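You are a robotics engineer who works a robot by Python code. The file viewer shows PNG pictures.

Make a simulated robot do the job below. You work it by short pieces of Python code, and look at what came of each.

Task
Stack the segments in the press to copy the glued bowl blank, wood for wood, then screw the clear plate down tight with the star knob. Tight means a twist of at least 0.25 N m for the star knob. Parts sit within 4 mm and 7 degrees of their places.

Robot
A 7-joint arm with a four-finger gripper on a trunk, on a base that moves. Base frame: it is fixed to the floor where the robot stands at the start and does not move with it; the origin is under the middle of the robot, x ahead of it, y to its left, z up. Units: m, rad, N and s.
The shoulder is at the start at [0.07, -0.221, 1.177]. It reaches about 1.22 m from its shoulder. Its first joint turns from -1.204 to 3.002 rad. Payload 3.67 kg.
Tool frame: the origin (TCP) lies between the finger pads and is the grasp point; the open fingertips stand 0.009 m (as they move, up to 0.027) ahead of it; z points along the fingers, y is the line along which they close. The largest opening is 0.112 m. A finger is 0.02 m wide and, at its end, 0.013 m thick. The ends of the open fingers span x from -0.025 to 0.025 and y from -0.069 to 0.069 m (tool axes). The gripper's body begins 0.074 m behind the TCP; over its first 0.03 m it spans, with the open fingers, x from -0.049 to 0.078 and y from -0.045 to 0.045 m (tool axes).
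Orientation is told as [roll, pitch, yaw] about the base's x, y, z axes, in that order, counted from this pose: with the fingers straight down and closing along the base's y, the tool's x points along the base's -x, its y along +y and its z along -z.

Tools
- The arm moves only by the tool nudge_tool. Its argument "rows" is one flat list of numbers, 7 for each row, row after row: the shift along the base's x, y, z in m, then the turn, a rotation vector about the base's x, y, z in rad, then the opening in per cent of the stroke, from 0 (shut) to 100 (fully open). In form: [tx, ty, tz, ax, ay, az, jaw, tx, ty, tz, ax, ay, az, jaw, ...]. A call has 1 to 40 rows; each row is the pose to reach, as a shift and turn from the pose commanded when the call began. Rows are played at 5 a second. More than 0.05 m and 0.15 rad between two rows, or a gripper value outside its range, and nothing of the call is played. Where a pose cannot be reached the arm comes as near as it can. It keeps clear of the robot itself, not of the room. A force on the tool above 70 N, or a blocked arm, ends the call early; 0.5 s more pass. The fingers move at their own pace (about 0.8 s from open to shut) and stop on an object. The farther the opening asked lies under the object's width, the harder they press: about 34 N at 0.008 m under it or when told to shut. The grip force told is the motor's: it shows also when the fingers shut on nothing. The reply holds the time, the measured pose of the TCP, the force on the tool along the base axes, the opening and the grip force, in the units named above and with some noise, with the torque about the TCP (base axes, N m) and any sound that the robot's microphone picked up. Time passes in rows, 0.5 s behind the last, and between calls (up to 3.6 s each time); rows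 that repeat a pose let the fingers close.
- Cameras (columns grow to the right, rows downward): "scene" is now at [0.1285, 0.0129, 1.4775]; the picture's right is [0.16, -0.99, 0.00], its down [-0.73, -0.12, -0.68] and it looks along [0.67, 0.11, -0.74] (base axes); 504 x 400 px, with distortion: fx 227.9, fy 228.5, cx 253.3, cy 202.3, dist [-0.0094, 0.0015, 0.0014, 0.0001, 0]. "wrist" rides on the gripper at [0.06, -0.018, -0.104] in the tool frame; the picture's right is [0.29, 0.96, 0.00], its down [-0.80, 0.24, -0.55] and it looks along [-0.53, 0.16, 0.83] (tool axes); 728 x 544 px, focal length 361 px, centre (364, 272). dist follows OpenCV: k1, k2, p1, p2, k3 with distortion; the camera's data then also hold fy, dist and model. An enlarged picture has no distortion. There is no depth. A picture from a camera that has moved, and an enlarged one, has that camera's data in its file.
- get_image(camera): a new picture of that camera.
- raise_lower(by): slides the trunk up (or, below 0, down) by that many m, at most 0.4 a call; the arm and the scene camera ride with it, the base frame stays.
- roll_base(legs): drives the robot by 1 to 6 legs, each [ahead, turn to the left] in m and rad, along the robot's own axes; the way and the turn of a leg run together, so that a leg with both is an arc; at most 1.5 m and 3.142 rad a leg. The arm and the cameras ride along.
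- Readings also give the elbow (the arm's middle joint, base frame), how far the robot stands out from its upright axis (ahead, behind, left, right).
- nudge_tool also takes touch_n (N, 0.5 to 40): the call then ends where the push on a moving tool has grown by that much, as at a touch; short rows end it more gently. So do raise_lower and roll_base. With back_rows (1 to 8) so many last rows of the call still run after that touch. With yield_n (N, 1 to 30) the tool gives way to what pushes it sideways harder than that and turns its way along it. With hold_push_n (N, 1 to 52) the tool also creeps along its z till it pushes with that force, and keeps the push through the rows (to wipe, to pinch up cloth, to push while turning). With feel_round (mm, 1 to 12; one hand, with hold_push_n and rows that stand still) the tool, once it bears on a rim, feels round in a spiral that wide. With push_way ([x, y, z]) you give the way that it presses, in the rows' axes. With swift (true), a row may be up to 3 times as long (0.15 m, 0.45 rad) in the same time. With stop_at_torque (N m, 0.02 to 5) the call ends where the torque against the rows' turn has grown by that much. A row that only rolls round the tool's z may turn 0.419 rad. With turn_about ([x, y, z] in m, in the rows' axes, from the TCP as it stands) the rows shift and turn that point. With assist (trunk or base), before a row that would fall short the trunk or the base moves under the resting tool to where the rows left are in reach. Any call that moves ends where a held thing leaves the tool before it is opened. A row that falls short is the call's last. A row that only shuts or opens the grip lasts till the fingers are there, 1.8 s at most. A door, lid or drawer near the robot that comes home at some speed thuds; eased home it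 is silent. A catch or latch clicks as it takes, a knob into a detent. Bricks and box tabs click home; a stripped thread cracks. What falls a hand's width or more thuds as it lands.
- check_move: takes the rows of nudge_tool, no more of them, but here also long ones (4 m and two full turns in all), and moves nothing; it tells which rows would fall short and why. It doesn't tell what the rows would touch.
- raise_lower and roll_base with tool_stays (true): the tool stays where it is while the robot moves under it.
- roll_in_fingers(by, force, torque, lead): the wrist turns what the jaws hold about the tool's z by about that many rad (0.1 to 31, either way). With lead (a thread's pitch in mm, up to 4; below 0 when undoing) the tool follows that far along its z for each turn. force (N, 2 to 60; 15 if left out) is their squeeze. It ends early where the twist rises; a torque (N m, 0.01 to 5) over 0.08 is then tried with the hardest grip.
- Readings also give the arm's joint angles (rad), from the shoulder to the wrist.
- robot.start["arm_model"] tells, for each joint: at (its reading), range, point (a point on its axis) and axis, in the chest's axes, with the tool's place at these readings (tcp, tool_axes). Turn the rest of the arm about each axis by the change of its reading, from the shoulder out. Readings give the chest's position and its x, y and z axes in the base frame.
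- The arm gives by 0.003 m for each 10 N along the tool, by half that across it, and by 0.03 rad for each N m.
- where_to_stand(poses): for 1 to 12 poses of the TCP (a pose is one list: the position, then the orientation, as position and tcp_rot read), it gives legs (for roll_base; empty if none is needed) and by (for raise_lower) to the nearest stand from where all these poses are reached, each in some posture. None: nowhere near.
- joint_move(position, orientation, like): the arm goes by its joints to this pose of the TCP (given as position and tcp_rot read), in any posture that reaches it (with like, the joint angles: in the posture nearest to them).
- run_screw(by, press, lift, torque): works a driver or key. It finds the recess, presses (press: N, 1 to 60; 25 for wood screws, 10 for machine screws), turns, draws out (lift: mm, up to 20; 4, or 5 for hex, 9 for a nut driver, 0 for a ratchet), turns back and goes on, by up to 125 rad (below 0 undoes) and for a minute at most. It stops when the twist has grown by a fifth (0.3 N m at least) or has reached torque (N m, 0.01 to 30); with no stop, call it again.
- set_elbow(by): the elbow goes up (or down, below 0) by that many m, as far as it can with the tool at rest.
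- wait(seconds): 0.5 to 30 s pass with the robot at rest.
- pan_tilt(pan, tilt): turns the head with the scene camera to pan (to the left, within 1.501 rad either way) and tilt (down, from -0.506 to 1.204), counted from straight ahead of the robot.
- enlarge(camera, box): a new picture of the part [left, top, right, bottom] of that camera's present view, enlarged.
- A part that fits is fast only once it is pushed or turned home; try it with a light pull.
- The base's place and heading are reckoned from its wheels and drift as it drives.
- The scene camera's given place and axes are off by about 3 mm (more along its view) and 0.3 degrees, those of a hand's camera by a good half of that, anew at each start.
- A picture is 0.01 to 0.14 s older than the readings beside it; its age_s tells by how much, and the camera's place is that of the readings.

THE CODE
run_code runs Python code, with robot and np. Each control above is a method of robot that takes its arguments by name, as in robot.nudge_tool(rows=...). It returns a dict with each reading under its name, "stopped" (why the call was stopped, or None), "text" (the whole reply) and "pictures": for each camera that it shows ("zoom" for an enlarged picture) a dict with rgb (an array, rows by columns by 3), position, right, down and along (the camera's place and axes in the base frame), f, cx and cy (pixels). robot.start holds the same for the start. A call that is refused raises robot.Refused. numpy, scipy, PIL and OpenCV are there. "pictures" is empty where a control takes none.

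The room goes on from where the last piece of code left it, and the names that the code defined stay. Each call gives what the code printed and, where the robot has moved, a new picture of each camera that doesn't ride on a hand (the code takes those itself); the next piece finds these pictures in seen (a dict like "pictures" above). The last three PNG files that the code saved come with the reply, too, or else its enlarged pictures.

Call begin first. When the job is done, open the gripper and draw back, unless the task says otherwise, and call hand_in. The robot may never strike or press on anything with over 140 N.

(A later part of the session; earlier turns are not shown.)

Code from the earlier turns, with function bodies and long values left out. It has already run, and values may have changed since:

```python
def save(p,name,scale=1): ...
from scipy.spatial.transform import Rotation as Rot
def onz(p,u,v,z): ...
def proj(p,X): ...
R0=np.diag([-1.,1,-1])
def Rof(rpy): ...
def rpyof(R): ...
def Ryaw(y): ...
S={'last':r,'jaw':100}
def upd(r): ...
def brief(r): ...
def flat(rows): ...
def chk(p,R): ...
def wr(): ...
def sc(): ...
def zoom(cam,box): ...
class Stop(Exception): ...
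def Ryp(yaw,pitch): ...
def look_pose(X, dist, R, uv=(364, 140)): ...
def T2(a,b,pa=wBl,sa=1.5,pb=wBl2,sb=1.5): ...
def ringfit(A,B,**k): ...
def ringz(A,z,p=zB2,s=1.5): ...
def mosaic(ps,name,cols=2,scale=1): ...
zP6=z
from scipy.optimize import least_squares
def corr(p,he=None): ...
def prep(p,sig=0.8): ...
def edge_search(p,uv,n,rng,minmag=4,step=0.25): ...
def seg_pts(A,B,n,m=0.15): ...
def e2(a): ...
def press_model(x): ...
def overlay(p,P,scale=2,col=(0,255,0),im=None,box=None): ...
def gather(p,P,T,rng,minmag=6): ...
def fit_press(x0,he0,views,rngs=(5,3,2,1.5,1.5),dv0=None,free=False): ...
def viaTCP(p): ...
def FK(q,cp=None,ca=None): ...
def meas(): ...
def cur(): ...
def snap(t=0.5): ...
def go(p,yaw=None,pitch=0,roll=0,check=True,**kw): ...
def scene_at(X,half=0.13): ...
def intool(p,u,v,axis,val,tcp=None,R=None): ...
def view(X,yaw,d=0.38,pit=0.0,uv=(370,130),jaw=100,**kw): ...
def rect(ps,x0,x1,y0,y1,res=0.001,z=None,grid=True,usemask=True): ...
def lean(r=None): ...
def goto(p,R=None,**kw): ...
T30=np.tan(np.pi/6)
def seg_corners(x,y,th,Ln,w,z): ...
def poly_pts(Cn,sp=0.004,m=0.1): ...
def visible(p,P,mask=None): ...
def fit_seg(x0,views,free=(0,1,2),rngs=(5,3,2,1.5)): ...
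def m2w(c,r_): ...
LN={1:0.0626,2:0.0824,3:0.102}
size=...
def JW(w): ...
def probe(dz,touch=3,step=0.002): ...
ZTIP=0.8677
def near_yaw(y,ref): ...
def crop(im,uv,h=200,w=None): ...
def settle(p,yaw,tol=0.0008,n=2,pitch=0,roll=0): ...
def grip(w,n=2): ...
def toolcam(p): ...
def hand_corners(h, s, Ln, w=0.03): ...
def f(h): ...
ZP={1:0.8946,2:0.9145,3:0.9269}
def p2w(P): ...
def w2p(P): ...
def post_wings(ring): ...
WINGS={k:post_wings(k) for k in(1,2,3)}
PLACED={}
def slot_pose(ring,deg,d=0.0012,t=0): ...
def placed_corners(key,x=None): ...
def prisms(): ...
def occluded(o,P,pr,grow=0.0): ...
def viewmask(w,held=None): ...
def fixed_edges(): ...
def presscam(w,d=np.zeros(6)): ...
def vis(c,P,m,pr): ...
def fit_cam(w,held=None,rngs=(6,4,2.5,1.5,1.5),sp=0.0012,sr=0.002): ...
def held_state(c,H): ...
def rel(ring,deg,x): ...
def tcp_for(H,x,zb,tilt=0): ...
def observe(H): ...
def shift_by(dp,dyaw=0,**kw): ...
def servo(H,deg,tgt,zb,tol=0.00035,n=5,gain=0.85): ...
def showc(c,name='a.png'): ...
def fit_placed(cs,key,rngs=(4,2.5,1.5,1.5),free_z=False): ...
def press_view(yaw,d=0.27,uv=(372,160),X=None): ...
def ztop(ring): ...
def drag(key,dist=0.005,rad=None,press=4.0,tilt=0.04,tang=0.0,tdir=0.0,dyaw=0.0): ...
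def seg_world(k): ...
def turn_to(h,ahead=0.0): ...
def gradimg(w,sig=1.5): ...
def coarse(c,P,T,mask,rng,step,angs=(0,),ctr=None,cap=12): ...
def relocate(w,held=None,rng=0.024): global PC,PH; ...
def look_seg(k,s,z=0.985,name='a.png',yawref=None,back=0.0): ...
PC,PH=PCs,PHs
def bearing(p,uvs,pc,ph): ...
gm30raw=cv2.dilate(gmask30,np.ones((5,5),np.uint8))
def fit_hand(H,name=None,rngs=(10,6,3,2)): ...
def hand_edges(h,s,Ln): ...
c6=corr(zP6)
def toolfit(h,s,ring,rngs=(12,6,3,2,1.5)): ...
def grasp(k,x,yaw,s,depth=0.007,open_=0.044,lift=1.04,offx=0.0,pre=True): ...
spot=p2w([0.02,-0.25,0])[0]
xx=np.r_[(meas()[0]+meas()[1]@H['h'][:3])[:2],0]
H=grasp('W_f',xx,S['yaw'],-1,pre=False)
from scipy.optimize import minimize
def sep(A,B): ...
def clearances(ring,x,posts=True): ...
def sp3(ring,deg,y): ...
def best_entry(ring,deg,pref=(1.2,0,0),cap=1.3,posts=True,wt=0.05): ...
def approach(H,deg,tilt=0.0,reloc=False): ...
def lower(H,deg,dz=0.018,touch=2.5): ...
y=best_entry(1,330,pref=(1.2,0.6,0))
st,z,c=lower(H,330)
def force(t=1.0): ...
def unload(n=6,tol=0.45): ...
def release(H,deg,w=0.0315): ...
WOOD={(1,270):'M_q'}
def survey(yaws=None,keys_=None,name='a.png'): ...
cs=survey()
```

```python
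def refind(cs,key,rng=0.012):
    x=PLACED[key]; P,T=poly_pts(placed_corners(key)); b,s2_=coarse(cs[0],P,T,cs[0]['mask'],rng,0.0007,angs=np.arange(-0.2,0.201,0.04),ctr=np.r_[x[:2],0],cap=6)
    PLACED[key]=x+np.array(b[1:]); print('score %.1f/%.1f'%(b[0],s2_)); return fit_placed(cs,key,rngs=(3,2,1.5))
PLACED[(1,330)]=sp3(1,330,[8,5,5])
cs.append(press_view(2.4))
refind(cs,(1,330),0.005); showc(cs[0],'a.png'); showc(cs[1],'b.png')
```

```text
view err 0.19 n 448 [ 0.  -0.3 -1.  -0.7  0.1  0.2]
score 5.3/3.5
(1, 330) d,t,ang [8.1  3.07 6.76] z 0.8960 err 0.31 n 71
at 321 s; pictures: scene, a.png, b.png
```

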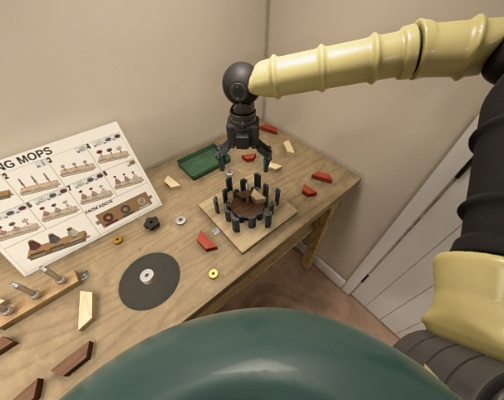

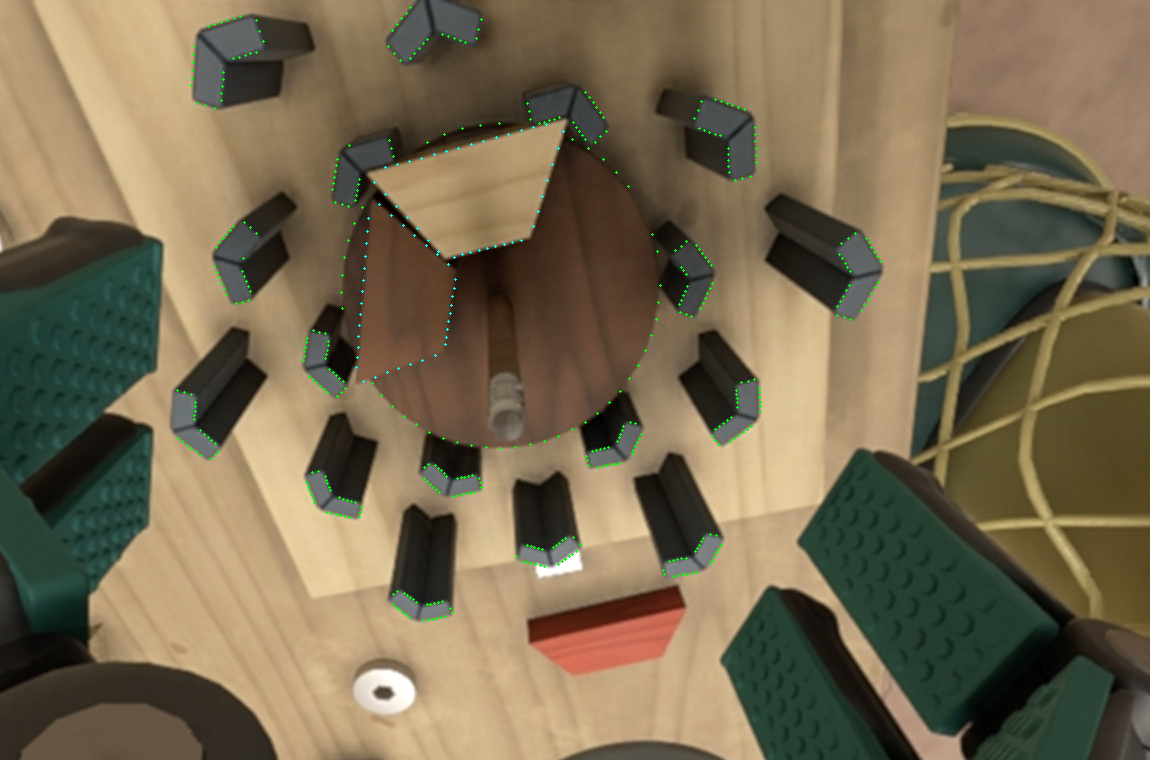

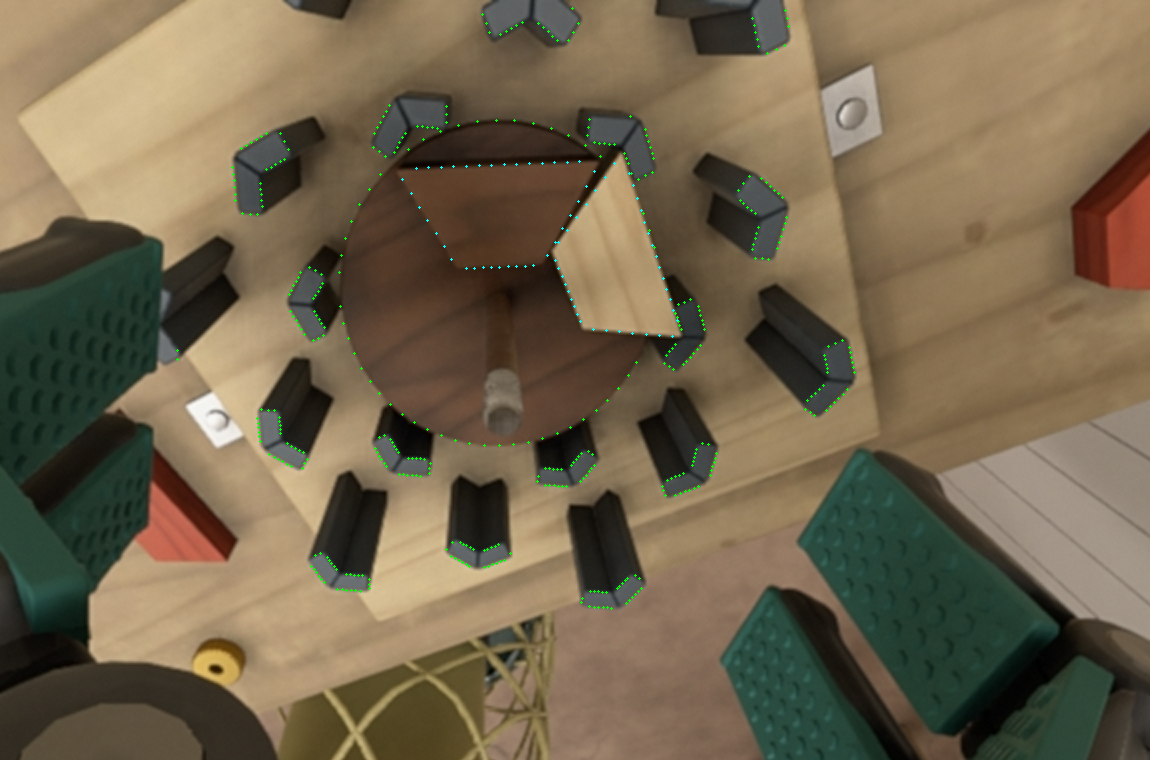

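```python
drag((1,330),0.009,tdir=-0.33,tang=0.007,rad=0.033,press=6,dyaw=-0.11,tilt=0.05)
PLACED[(1,330)]=sp3(1,330,[2,0.5,1])
cs=[press_view(2.4)]; refind(cs,(1,330),0.005); fit_placed(cs,(1,270)); showc(cs[0])
```

```text
t 329.9 p [ 0.693  -0.0429  0.9166] rot [0.051 0.    1.04 ] F [-0.3, -1.0, 1.4] T [0.0, 0.02, 0.02] w 0.0001 g 28.0 stop: stopped in row 9: the force on the tool changed by as much as was asked; the commanded pose now lies on the row's line, as far along as the tool got
tip z 0.8941 expected 0.896
t 334.5 p [ 0.7008 -0.0497  0.9177] rot [ 0.056 -0.001  0.934] F [-1.2, 3.3, 5.8] T [-0.04, 0.09, -0.02] w 0.0001 g 27.5 stop: None
[-1.48, 2.52, 6.74]
view err 0.21 n 446 [-1.1 -0.8 -1.  -1.  -0.1 -0.2]
score 5.9/4.3
(1, 330) d,t,ang [2.06 1.79 3.3 ] z 0.8960 err 0.17 n 40
(1, 270) d,t,ang [ 0.76 -0.52  0.44] z 0.8960 err 0.10 n 40
at 341 s; pictures: scene, a.png
```

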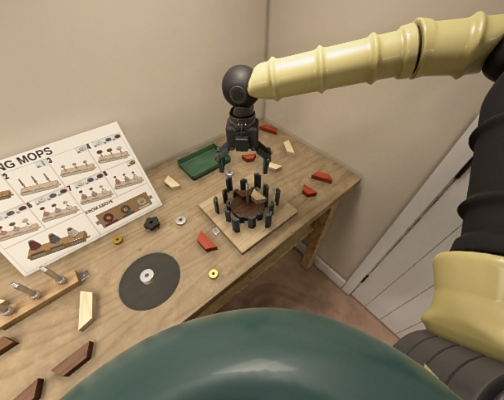

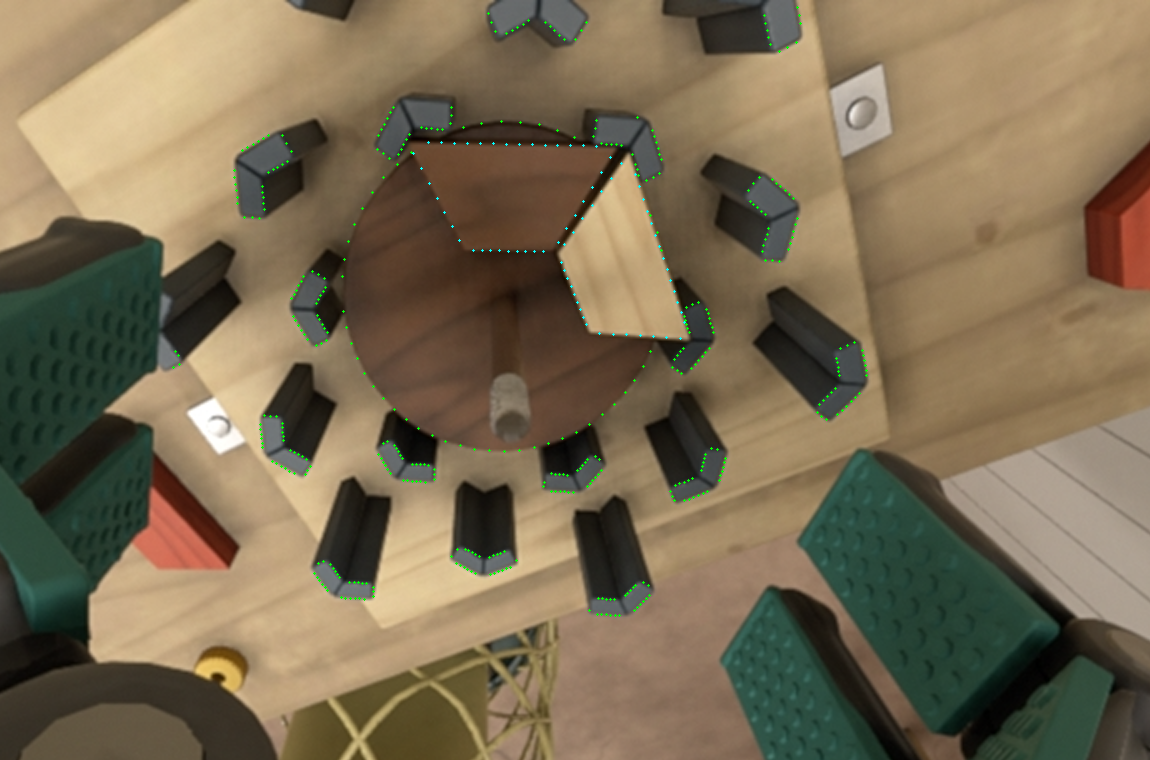

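```python
drag((1,330),0.0035,tdir=-0.8,tang=0.007,rad=0.035,press=6,dyaw=-0.07,tilt=0.04)
PLACED[(1,330)]=sp3(1,330,[1,0,0])
cs=[press_view(2.4)]; refind(cs,(1,330),0.003); fit_placed(cs,(1,270)); showc(cs[0],'c.png')
def Rg(yaw,pitch=0,roll=0): return (Rot.from_rotvec([0,0,yaw])*Rot.from_rotvec([roll,0,0])*Rot.from_rotvec([0,pitch,0])).as_matrix()@R0
def go(p,yaw=None,pitch=0,roll=0,check=True,**kw):
    if yaw is None: yaw=S['yaw']
    p=np.array(p,float); p0,_=cur(); y0=S['yaw']; n=max(1,int(np.ceil(abs(yaw-y0)/2.4)))
    for k in range(1,n+1):
        pk=p0+(p-p0)*k/n; yk=y0+(yaw-y0)*k/n; R=Rg(yk,pitch,roll)
        if check:
            pc,Rc=cur(); t=robot.check_move(rows=flat([list(pk-pc)+list(Rot.from_matrix(R@Rc.T).as_rotvec())+[S['jaw']]]))['text']
            if 'every row is in reach' not in t: raise Stop(t)
        try: r=goto(pk,R,**kw)
        finally:
            ym=S['last']['tcp_rot'][2]; ref=(S['yaw']+yk)/2; S['yaw']=ym+2*np.pi*round((ref-ym)/(2*np.pi))
        if r['stopped']: return r
        S['yaw']=yk
    return r
def hand_corners(h,s,Ln,w=0.03):
    # h = u,y,depth of top,yaw,tilt error (level frame), [lean of the tool]
    li=Ln-2*w*T30
    top=np.array([[Ln/2,s*w/2,0],[-Ln/2,s*w/2,0],[-li/2,-s*w/2,0],[li/2,-s*w/2,0]]); C=np.vstack([top,top+[0,0,0.02]])
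    C=Rot.from_rotvec([0,h[4],h[3]]).apply(C)+h[:3]
    return Rot.from_rotvec([0,-h[5],0]).apply(C) if len(h)>5 else C
print(seg_world('R_c'))
x,yaw,w=look_seg('R_c',-1,yawref=0.8)
print(yaw)
```

```text
t 350.4 p [ 0.6959 -0.0435  0.9176] rot [0.038 0.003 1.045] F [-0.3, 0.0, 1.6] T [0.01, 0.02, 0.0] w 0.0001 g 25.6 stop: stopped in row 9: the force on the tool changed by as much as was asked; the commanded pose now lies on the row's line, as far along as the tool got
tip z 0.8951 expected 0.896
t 353.2 p [ 0.6945 -0.0471  0.9184] rot [0.037 0.    0.971] F [1.7, 0.8, 5.0] T [-0.01, -0.03, 0.03] w 0.0001 g 26.0 stop: None
[0.81, 1.37, 5.59]
view err 0.20 n 454 [-0.1 -0.3  0.4 -0.8 -0.4  1.7]
score 6.0/0.0
(1, 330) d,t,ang [ 0.79 -1.13  0.47] z 0.8960 err 0.46 n 40
(1, 270) d,t,ang [ 0.76 -0.67  0.42] z 0.8960 err 0.07 n 40
[ 0.8735 -0.2193 -0.5185  0.0626  0.03    0.863 ]
R_c [ 0.873  -0.2195 -0.5081] shift [-0.5 -0.2  0.6] score 7.8/5.1 err 0.08 37 L,w [0.0626 0.03  ] 
 q [1.941, 0.445, 0.969, 1.293, -1.108, -1.276, -0.894] elbow [0.4139, -0.2611, 1.3254] lean 0.0004
1.0626729759652838
at 364 s; pictures: scene, c.png, a.png
```

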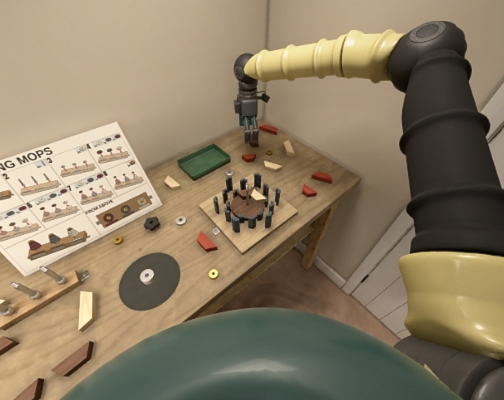

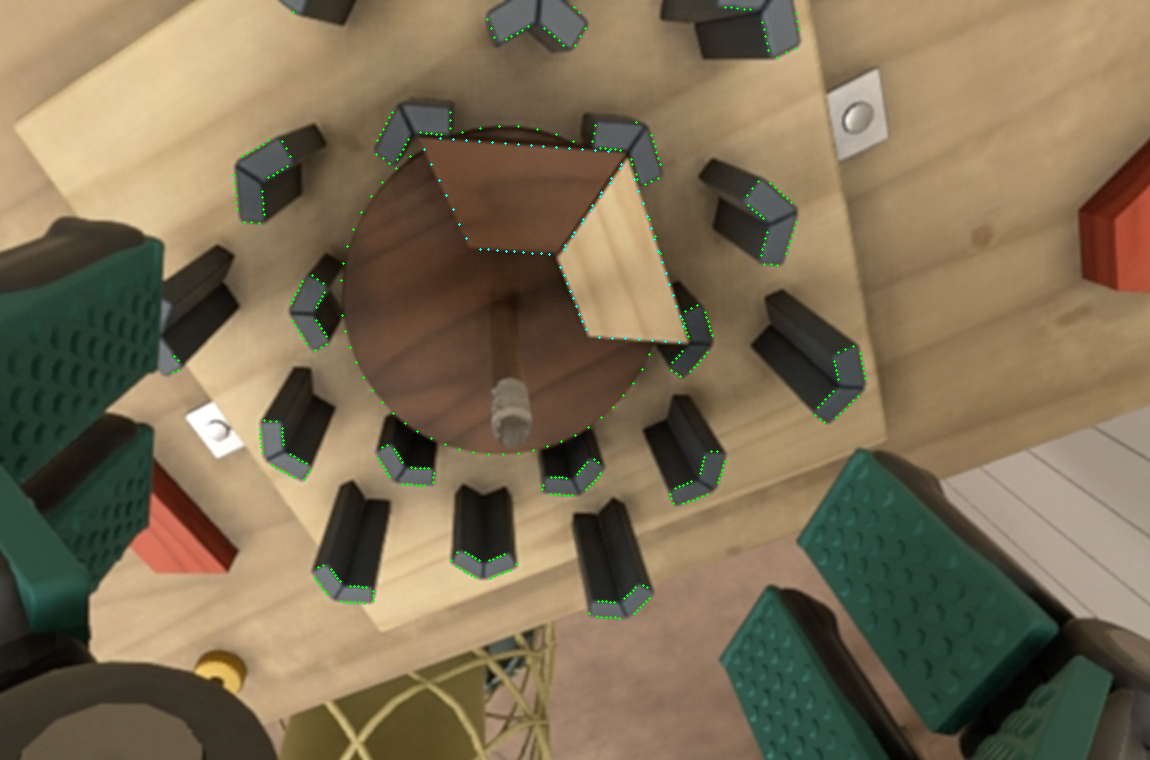

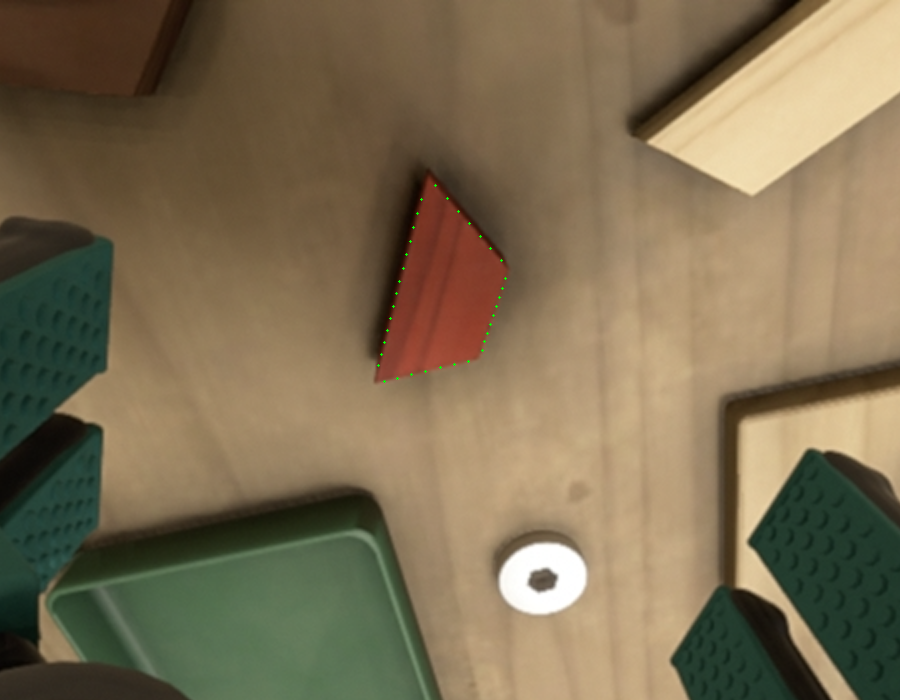

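```python
TH=np.radians(22); ZTOP0=0.8615
def Rlev(R,th): return R@Rot.from_rotvec([0,-th,0]).as_matrix()
def toolfit(h,s,ring,rngs=(12,6,3,2,1.5)):
    w=snap(); c=toolcam(w); c['sm']=prep(w); h=h.copy(); Ln=LN[ring]
    for rng in rngs:
        P,T=poly_pts(hand_corners(h,s,Ln)[:4]); q,n,ok=gather(c,P,T,rng,2)
        def f(y):
            hh=h.copy(); hh[[0,1,3]]=y; return ((proj(c,poly_pts(hand_corners(hh,s,Ln)[:4])[0][ok])-q[ok])*n[ok]).sum(1)
        r=least_squares(f,h[[0,1,3]],x_scale=0.01,loss='cauchy',f_scale=0.7,max_nfev=15); h[[0,1,3]]=r.x
    c['P']=poly_pts(hand_corners(h,s,Ln)[:4])[0]; return h,np.median(abs(r.fun)),c
def pregrasp(k,x,yaw,s,th=TH,u=-0.0075,dep=0.0245,open_=0.044):
    R=Rg(yaw,th); p=np.array([x[0],x[1],ZTOP0])-Rlev(R,th)@[u,0.0004,dep]
    go(p+[0,0,0.04],yaw,th,jaw=JW(open_),hold=1,v=False,step=0.02)
    go(p+[0,0,0.001],yaw,th,step=0.006,touch_n=4,v=False)
    for it in range(4):
        h,e,c=toolfit(np.array([u,0,meas()[0][2]-ZTOP0,0,0,th]),s,size[k]); print(' pre-grip',(h[:4]*1000).round(1),'err %.2f'%e)
        d=np.array([h[0]-u,h[1]-0.0004,0]); dz=p[2]-meas()[0][2]
        if e>0.8 or np.abs(d).max()>0.008: save({'rgb':overlay(c,c['P'],1.5)},'b.png'); raise Stop('poor pre-grip fit')
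        if np.abs(d).max()<0.0008 and abs(dz)<0.0007 and abs(h[3])<0.02 or it==3: break
        pc,Rc=cur(); S['yaw']-=h[3]; goto(pc+Rlev(Rc,th)@d+[0,0,dz],Rot.from_rotvec([0,0,-h[3]]).as_matrix()@Rc,step=0.003,v=False)
    return h,c
h,c=pregrasp('R_c',x,yaw,-1); save({'rgb':overlay(c,c['P'],2)[100:900,300:1200]},'a.png')
r=grip(0.022); brief(r)
xy=cur()[0][:2]; goto([xy[0],xy[1],0.925],step=0.012,v=False); upd(robot.wait(seconds=0.5))
zz=zoom('wrist',[250,110,510,400]); tz=toolcam(zz); save({'rgb':overlay(tz,hand_corners(np.r_[h[0],0.0004,h[2],0,0,TH],-1,LN[1]),1.5,(255,255,0))},'b.png'); save(scene_at(meas()[0],0.08),'c.png',2)
```

```text
pre-grip [-7.2  2.4 21.3  4.6] err 0.08
 pre-grip [-8.   1.1 23.5 -1.6] err 0.40
 pre-grip [ -7.8   0.3  25.7 -26.9] err 0.43
 pre-grip [-7.2  0.3 24.9  4.9] err 0.67
t 371.8 p [ 0.8701 -0.2238  0.8867] rot [0.007 0.385 1.087] F [0.6, 0.5, 0.3] T [0.02, 0.0, -0.02] w 0.0305 g 30.6 stop: None
at 373 s; pictures: scene, a.png, b.png, c.png
```

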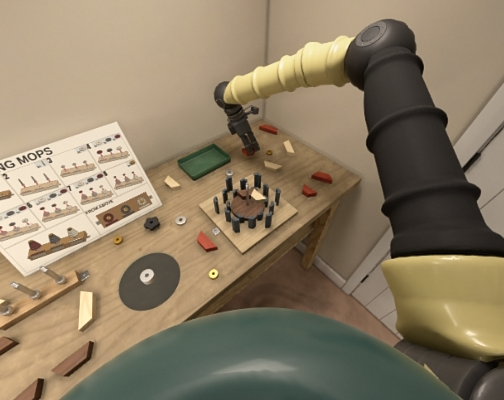

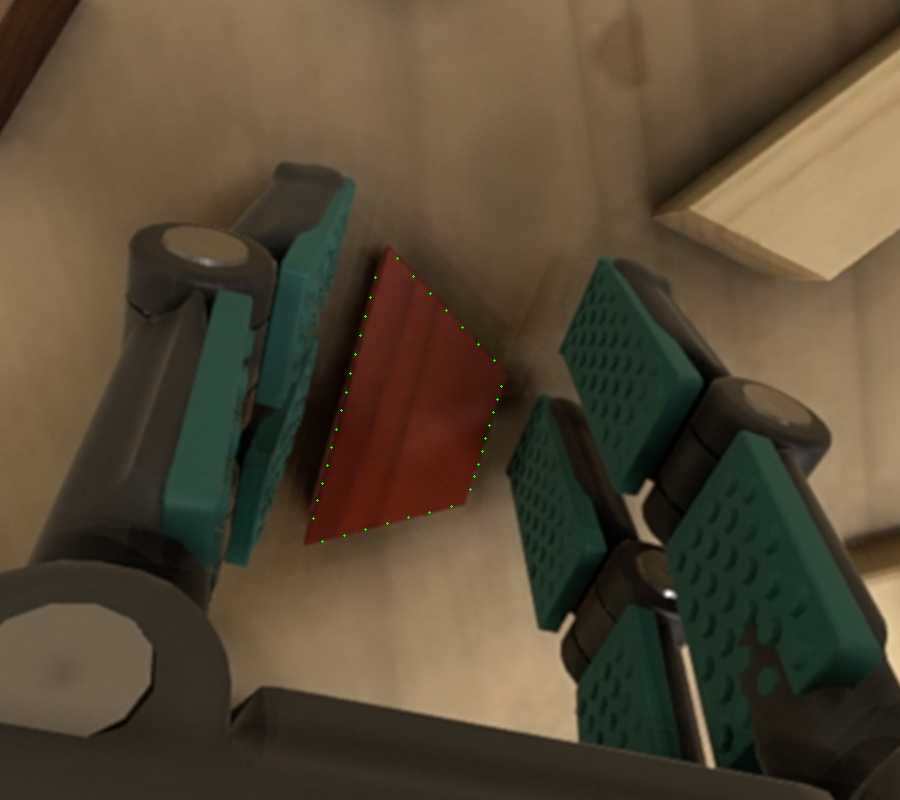

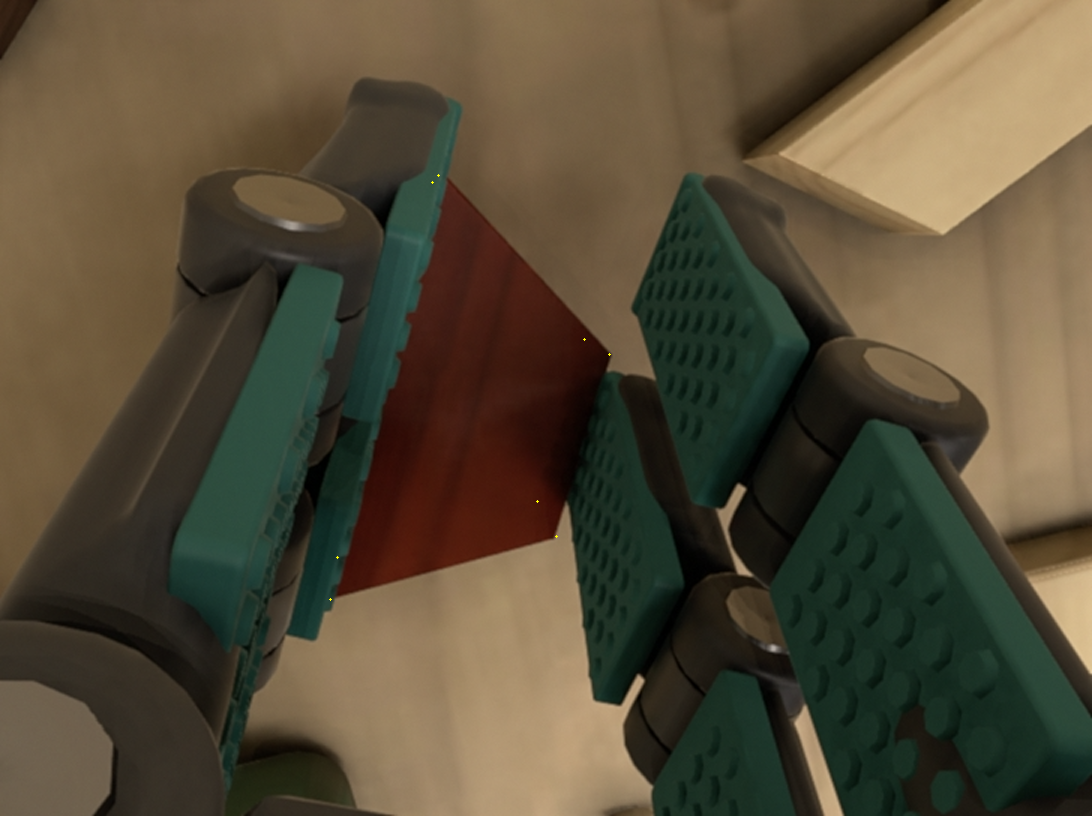

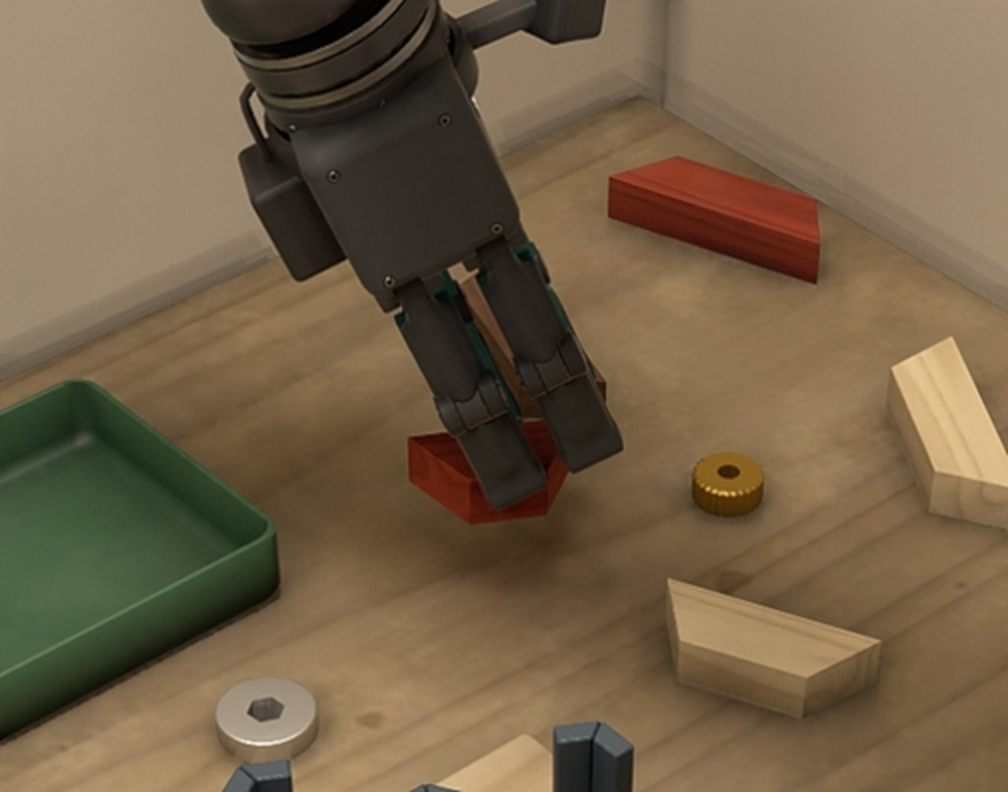

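```python
def hand_edges(h,s,Ln):
    C=hand_corners(h,s,Ln); P=[];T=[]
    def add(A,B,n,m0,m1):
        t=np.linspace(m0,m1,n)[:,None]; P.append(A+t*(B-A)); T.append(np.tile((B-A)/np.linalg.norm(B-A),(n,1)))
    m0,m1=(0.2,0.92) if s<0 else (0.06,0.8)
    add(C[0],C[3],14,m0,m1); add(C[1],C[2],14,m0,m1)
    if s<0: add(C[3],C[2],14,0.05,0.95)
    else: add(C[0],C[1],18,0.05,0.95)
    return np.vstack(P),np.vstack(T)
def fit_hand(H,name=None,rngs=(8,5,3,2)):
    zz=zoom('wrist',[240,40,520,400]); tz=toolcam(zz); tz['sm']=prep(zz,1.0); t0=toolcam({'f':361.,'cx':364.,'cy':272.}); h=H['h'].copy(); h0=h.copy(); Ln=LN[H['ring']]
    sig=np.array([0.002,0.0005,0.001,0.004,0.006]); E=lambda y: hand_edges(np.r_[y,h[5]],H['s'],Ln)
    for rng in rngs:
        P,T=E(h[:5]); q,n,ok=gather(tz,P,T,rng,1.5); uv=proj(t0,P).astype(int); ok[:28]&=(gm30raw[np.clip(uv[:,1],0,543),np.clip(uv[:,0],0,727)]>0)[:28]
        f=lambda y: np.r_[((proj(tz,E(y)[0][ok])-q[ok])*n[ok]).sum(1),(y-h0[:5])/sig]
        s=least_squares(f,h[:5],x_scale=sig,loss='cauchy',f_scale=1.0,max_nfev=20); h[:5]=s.x
    print('in hand',(h[:5]*1000).round(2),'err %.2f n %d'%(np.median(abs(s.fun[:-5])),ok.sum())); H['h']=h
    if name: im=overlay(tz,E(h[:5])[0][ok],1.3); save({'rgb':overlay(tz,hand_corners(h,H['s'],Ln),1.3,(255,255,0),im)},name)
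def tcp_for(H,x,zb,tilt=0):
    yaw=near_yaw(x[2]+PH-H['s']*np.pi/2,0.85); R=Rg(yaw,H['h'][5],-H['s']*tilt)
    B=hand_corners(H['h'],H['s'],LN[H['ring']])[4:].mean(0)
    return p2w([x[0],x[1],zb])[0]-R@B,yaw,-H['s']*tilt
def approach(H,deg,tilt=0.0,reloc=False):
    ring=H['ring']; zb=max(ZP[ring],ztop(ring)); th=H['h'][5]
    p,yaw,roll=tcp_for(H,slot_pose(ring,deg,-0.004 if ring==1 else 0.0),1.003,tilt)
    r=go(p,yaw,th,roll,step=0.03,v=False); print('q',r['joint angles'],'elbow',r['elbow'])
    if reloc: relocate(snap(),hand_corners(H['h'],H['s'],LN[ring]))
    p,yaw,roll=tcp_for(H,slot_pose(ring,deg,-0.004 if ring==1 else 0.0),max(0.935,zb+0.02),tilt); go(p,yaw,th,roll,step=0.015,v=False,touch_n=6)
    st,z,c=observe(H); print('  high',rel(ring,deg,st),'%.4f %.2f'%(z,c['err']),c['n'])
    e=slot_pose(ring,deg,-0.0005)-st; e[2]=(e[2]+np.pi)%(2*np.pi)-np.pi
    if np.linalg.norm(e[:2])>0.01 or c['err']>0.6: showc(c); raise Stop('poor fit')
    shift_by([e[0],e[1],zb+0.006-z],e[2],step=0.005,touch_n=5)
def showc(c,name='a.png'):
    im=overlay(c,c['P'],2); 
    if 'C' in c: im=overlay(c,c['C'],2,(255,255,0),im)
    top=max(k[0] for k in PLACED)
    for k in PLACED:
        if k[0]==top: im=overlay(c,poly_pts(placed_corners(k))[0],2,(0,255,255),im)
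    save({'rgb':im[:800,250:1400]},name)
H={'h':np.r_[h[0],0.0004,h[2],0,0,TH],'s':-1,'ring':1,'name':'R_c'}; fit_hand(H,'b.png')
goto(np.r_[cur()[0][:2],1.05],step=0.03,v=False)
y=best_entry(1,210,pref=(1.2,-0.3,0))
approach(H,210,0.045)
st,z,c=servo(H,210,sp3(1,210,y),ztop(1)+0.003,tol=0.0003); showc(c); save(scene_at(meas()[0],0.09),'c.png',2)
```

```text
in hand [-6.87  0.38 23.65 12.15 -0.65] err 0.21 n 42
entry d,t,ang [ 1.12 -0.45  0.04] clear [ 0.51  0.51 26.01]
q [2.424, 0.59, 0.611, 2.002, -0.571, -1.059, 1.21] elbow [0.2544, -0.255, 1.4865]
  high [-1.06 -0.12 -0.73] 0.9307 0.25 267
  servo [-1.45  0.42 -0.15] zb 0.9024 err 0.30 n 262 F [0.08, -0.42, -0.27]
  servo [ 0.96 -0.24  0.16] zb 0.8999 err 0.26 n 255 F [-0.6, -0.18, 0.11]
at 386 s; pictures: scene, b.png, a.png, c.png
```

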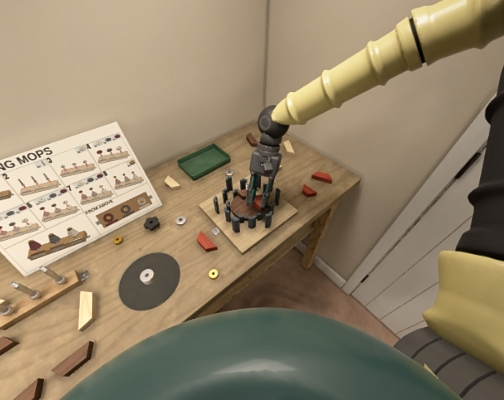

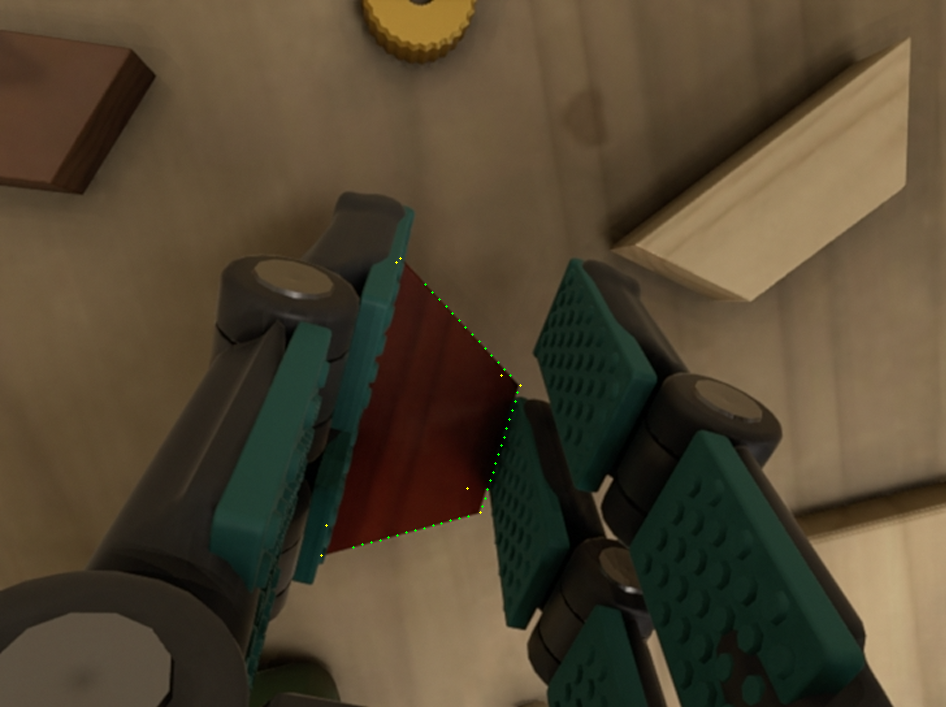

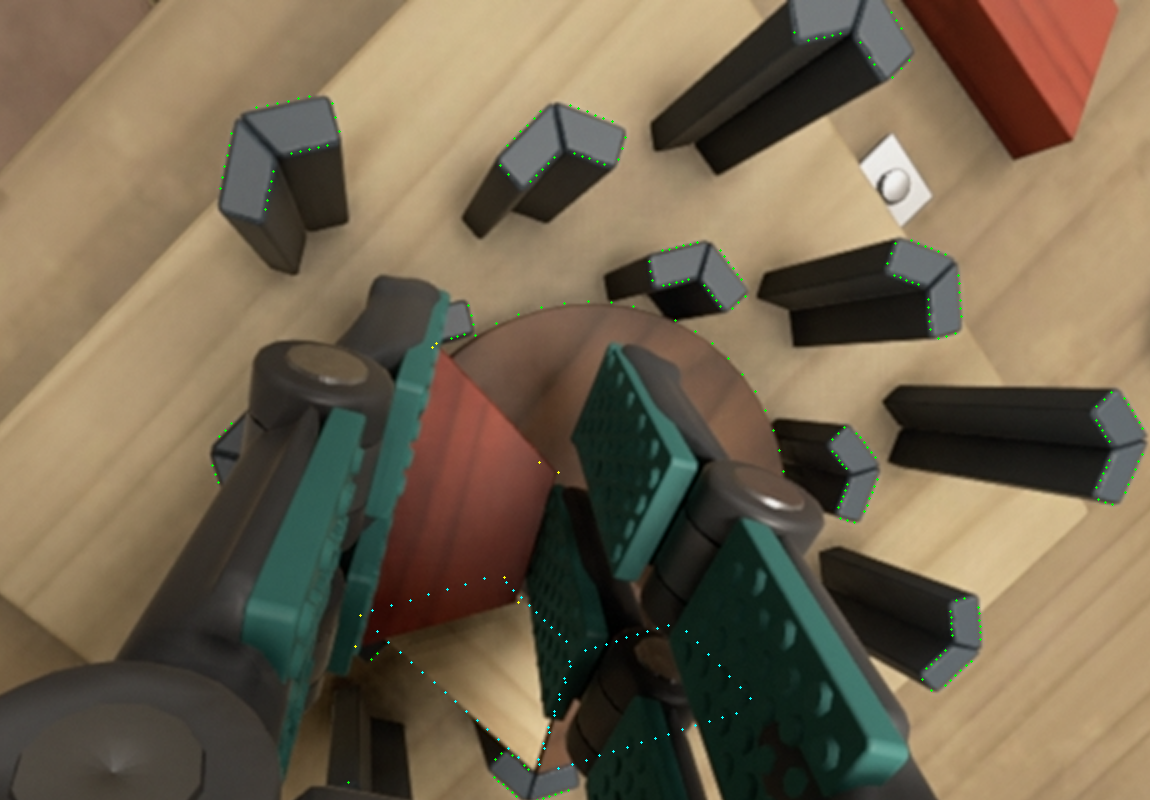

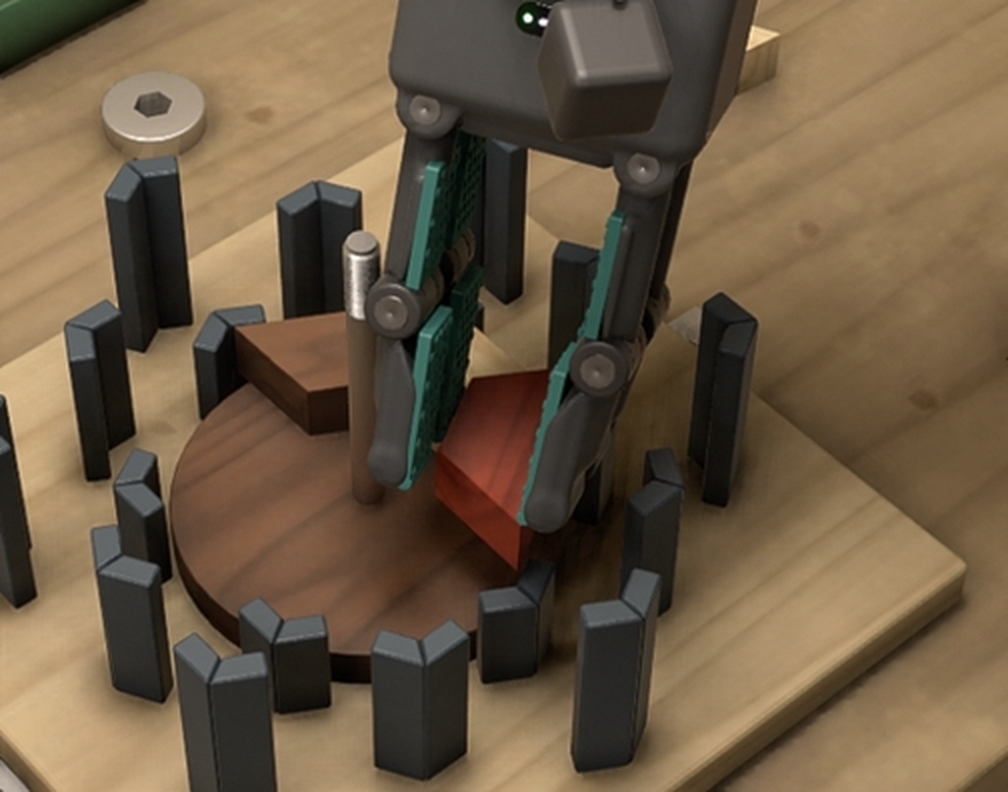

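```python
def lower(H,deg,dz=0.026,touch=3,drift=0.0):
    r=shift_by(np.array([0,0,-dz])-drift*dz*e2(np.radians(deg)),step=0.001,touch_n=touch,ok=True)
    st,z,c=observe(H); ring=H['ring']; F=np.array(S['last']['mean force']); al=np.radians(deg)+PH
    print('lowered',rel(ring,deg,st),'bottom over seat %.1f mm'%((z-ztop(ring-1))*1000),'F r,t,z',np.round([F@e2(al),F@e2(al+np.pi/2),F[2]],2),S['last']['ft_torque']); return st,z,c
st,z,c=lower(H,210,drift=0.03); showc(c); save(scene_at(meas()[0],0.09),'c.png',2)
```

```text
t 391.7 p [ 0.6218 -0.0462  0.9188] rot [ 0.052  0.388 -1.023] F [-0.9, 0.6, 0.8] T [-0.03, 0.03, -0.01] w 0.0305 g 30.1 stop: stopped in row 27: the force on the tool changed by as much as was asked; the commanded pose now lies on the row's line, as far along as the tool got
lowered [ 1.8  -0.85  0.08] bottom over seat -0.5 mm F r,t,z [ 0.12 -0.01  1.25] [-0.02, 0.03, -0.02]
at 392 s; pictures: scene, a.png, c.png
```

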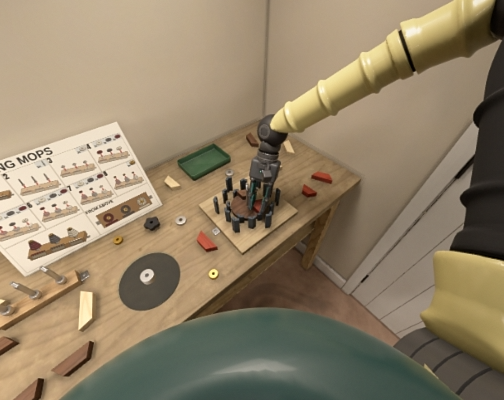

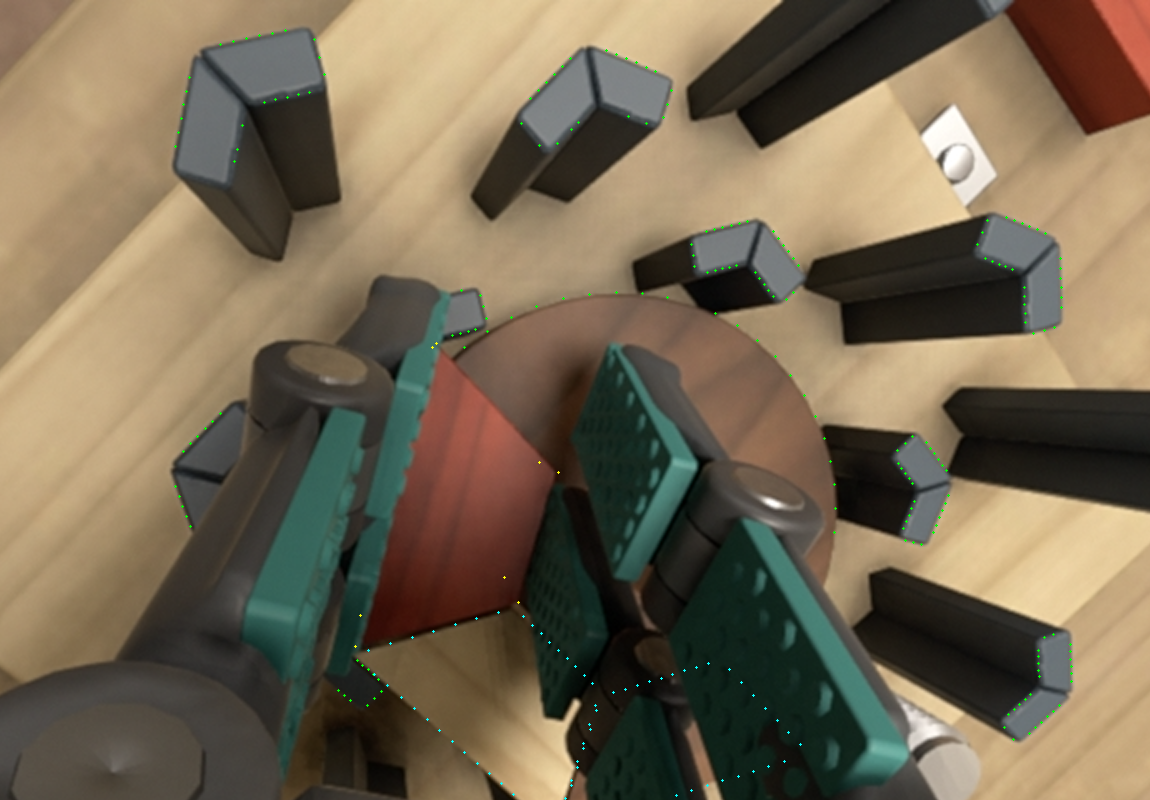

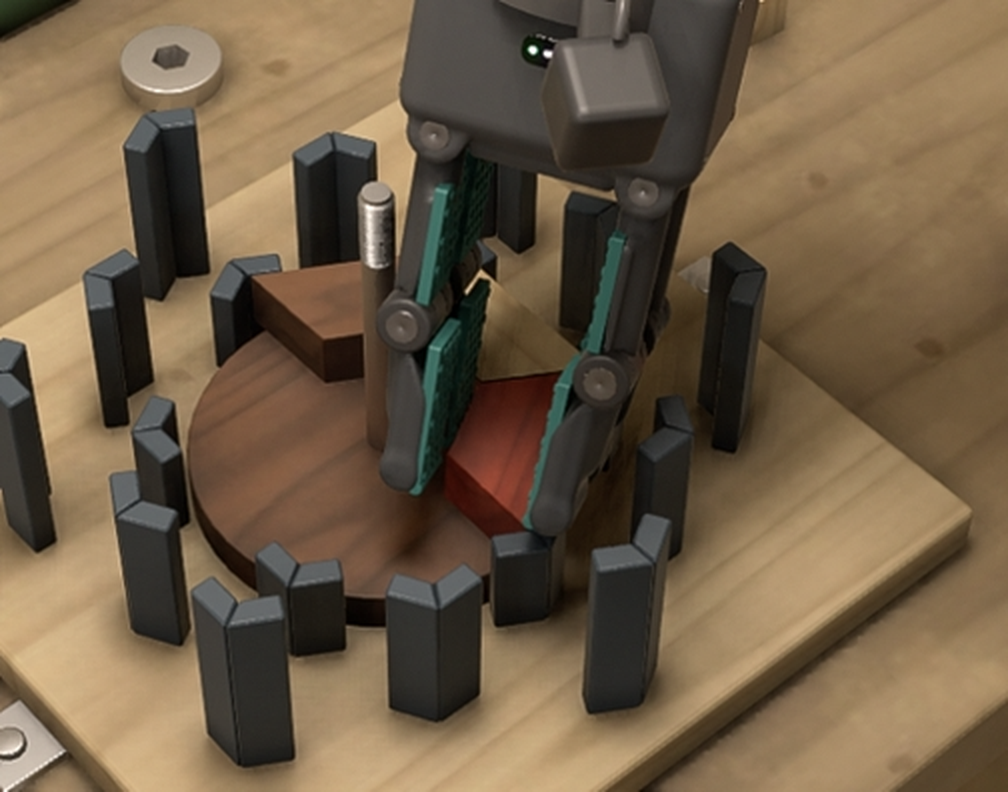

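```python
def rot_about(Xw,rv,dp=(0,0,0),**kw):
    pc,Rc=cur(); Q=Rot.from_rotvec(rv).as_matrix(); pm=meas()[0]
    return goto(pc+(Xw+Q@(pm-Xw)-pm)+np.array(dp),Q@Rc,v=False,**kw)
def report(H,deg,tag=''):
    st,z,c=observe(H); ring=H['ring']; F=np.array(S['last']['mean force']); al=np.radians(deg)+PH; C=c['C']
    tilt=np.arctan2((C[6,2]+C[7,2]-C[4,2]-C[5,2])/2,0.03); tl=(C[4,2]-C[5,2])/LN[ring]
    print(tag,rel(ring,deg,st),'over seat %.1f'%((z-ztop(ring-1))*1000),'tilt %.3f %.3f'%(tilt,tl),'F r,t,z',np.round([F@e2(al),F@e2(al+np.pi/2),F[2]],2),S['last']['ft_torque']); c['tilt']=tilt; c['F']=np.array([F@e2(al),F@e2(al+np.pi/2),F[2]]); return st,z,c
al=np.radians(210)+PH
for i in range(2):
    X=p2w(c['C'][4:6].mean(0))[0]
    rot_about(X,-0.017*e2(al+np.pi/2),0.0004*e2(al)+[0,0,0.0001],astep=0.01)
    st,z,c=report(H,210)
```

```text
[ 1.61 -0.48  0.03] over seat -0.7 tilt 0.032 -0.000 F r,t,z [-0.33  0.12  0.17] [-0.02, 0.01, -0.02]
 [ 1.31 -0.79  0.06] over seat -0.9 tilt 0.016 0.004 F r,t,z [-0.26  0.05  0.65] [-0.01, -0.03, 0.0]
at 395 s; pictures: scene
```

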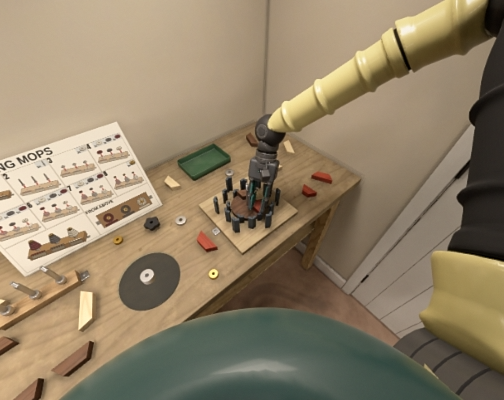

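```python
def release(H,deg,w=0.0325):
    ring=H['ring']; al=np.radians(deg)
    st,z,c=report(H,deg,'before release')
    PLACED[(ring,deg)]=st.copy(); WOOD[(ring,deg)]=H['name']
    r=grip(w,3); print('open',r['gripper_width'],r['grip_force'],r.get('mean force'))
    shift_by([0,0,0.016 if H['h'][5] else 0.02],step=0.002,touch_n=3); shift_by((0.004*e2(al) if ring==1 else 0*e2(al))+[0,0,0.02],step=0.01,touch_n=6); goto(np.r_[cur()[0][:2],1.03],step=0.03,v=False)
shift_by(0.0004*e2(np.radians(210)))
release(H,210); cs=survey()
```

```text
before release [ 1.14 -0.49  0.05] over seat -0.9 tilt 0.016 0.004 F r,t,z [-0.12 -0.06  1.24] [-0.05, -0.01, 0.0]
open 0.0319 0.1 [0.03, 0.27, 0.19]
view err 0.20 n 454 [ 0.8  0.2  0.2 -0.8  0.8 -0.1]
(1, 270) d,t,ang [ 0.64 -0.33  0.11] z 0.8960 err 0.07 n 40
(1, 330) d,t,ang [ 1.18 -0.94  0.39] z 0.8960 err 0.33 n 35
(1, 210) d,t,ang [ 0.64  0.16 -0.13] z 0.8960 err 0.42 n 40
at 402 s; pictures: scene, a.png
```

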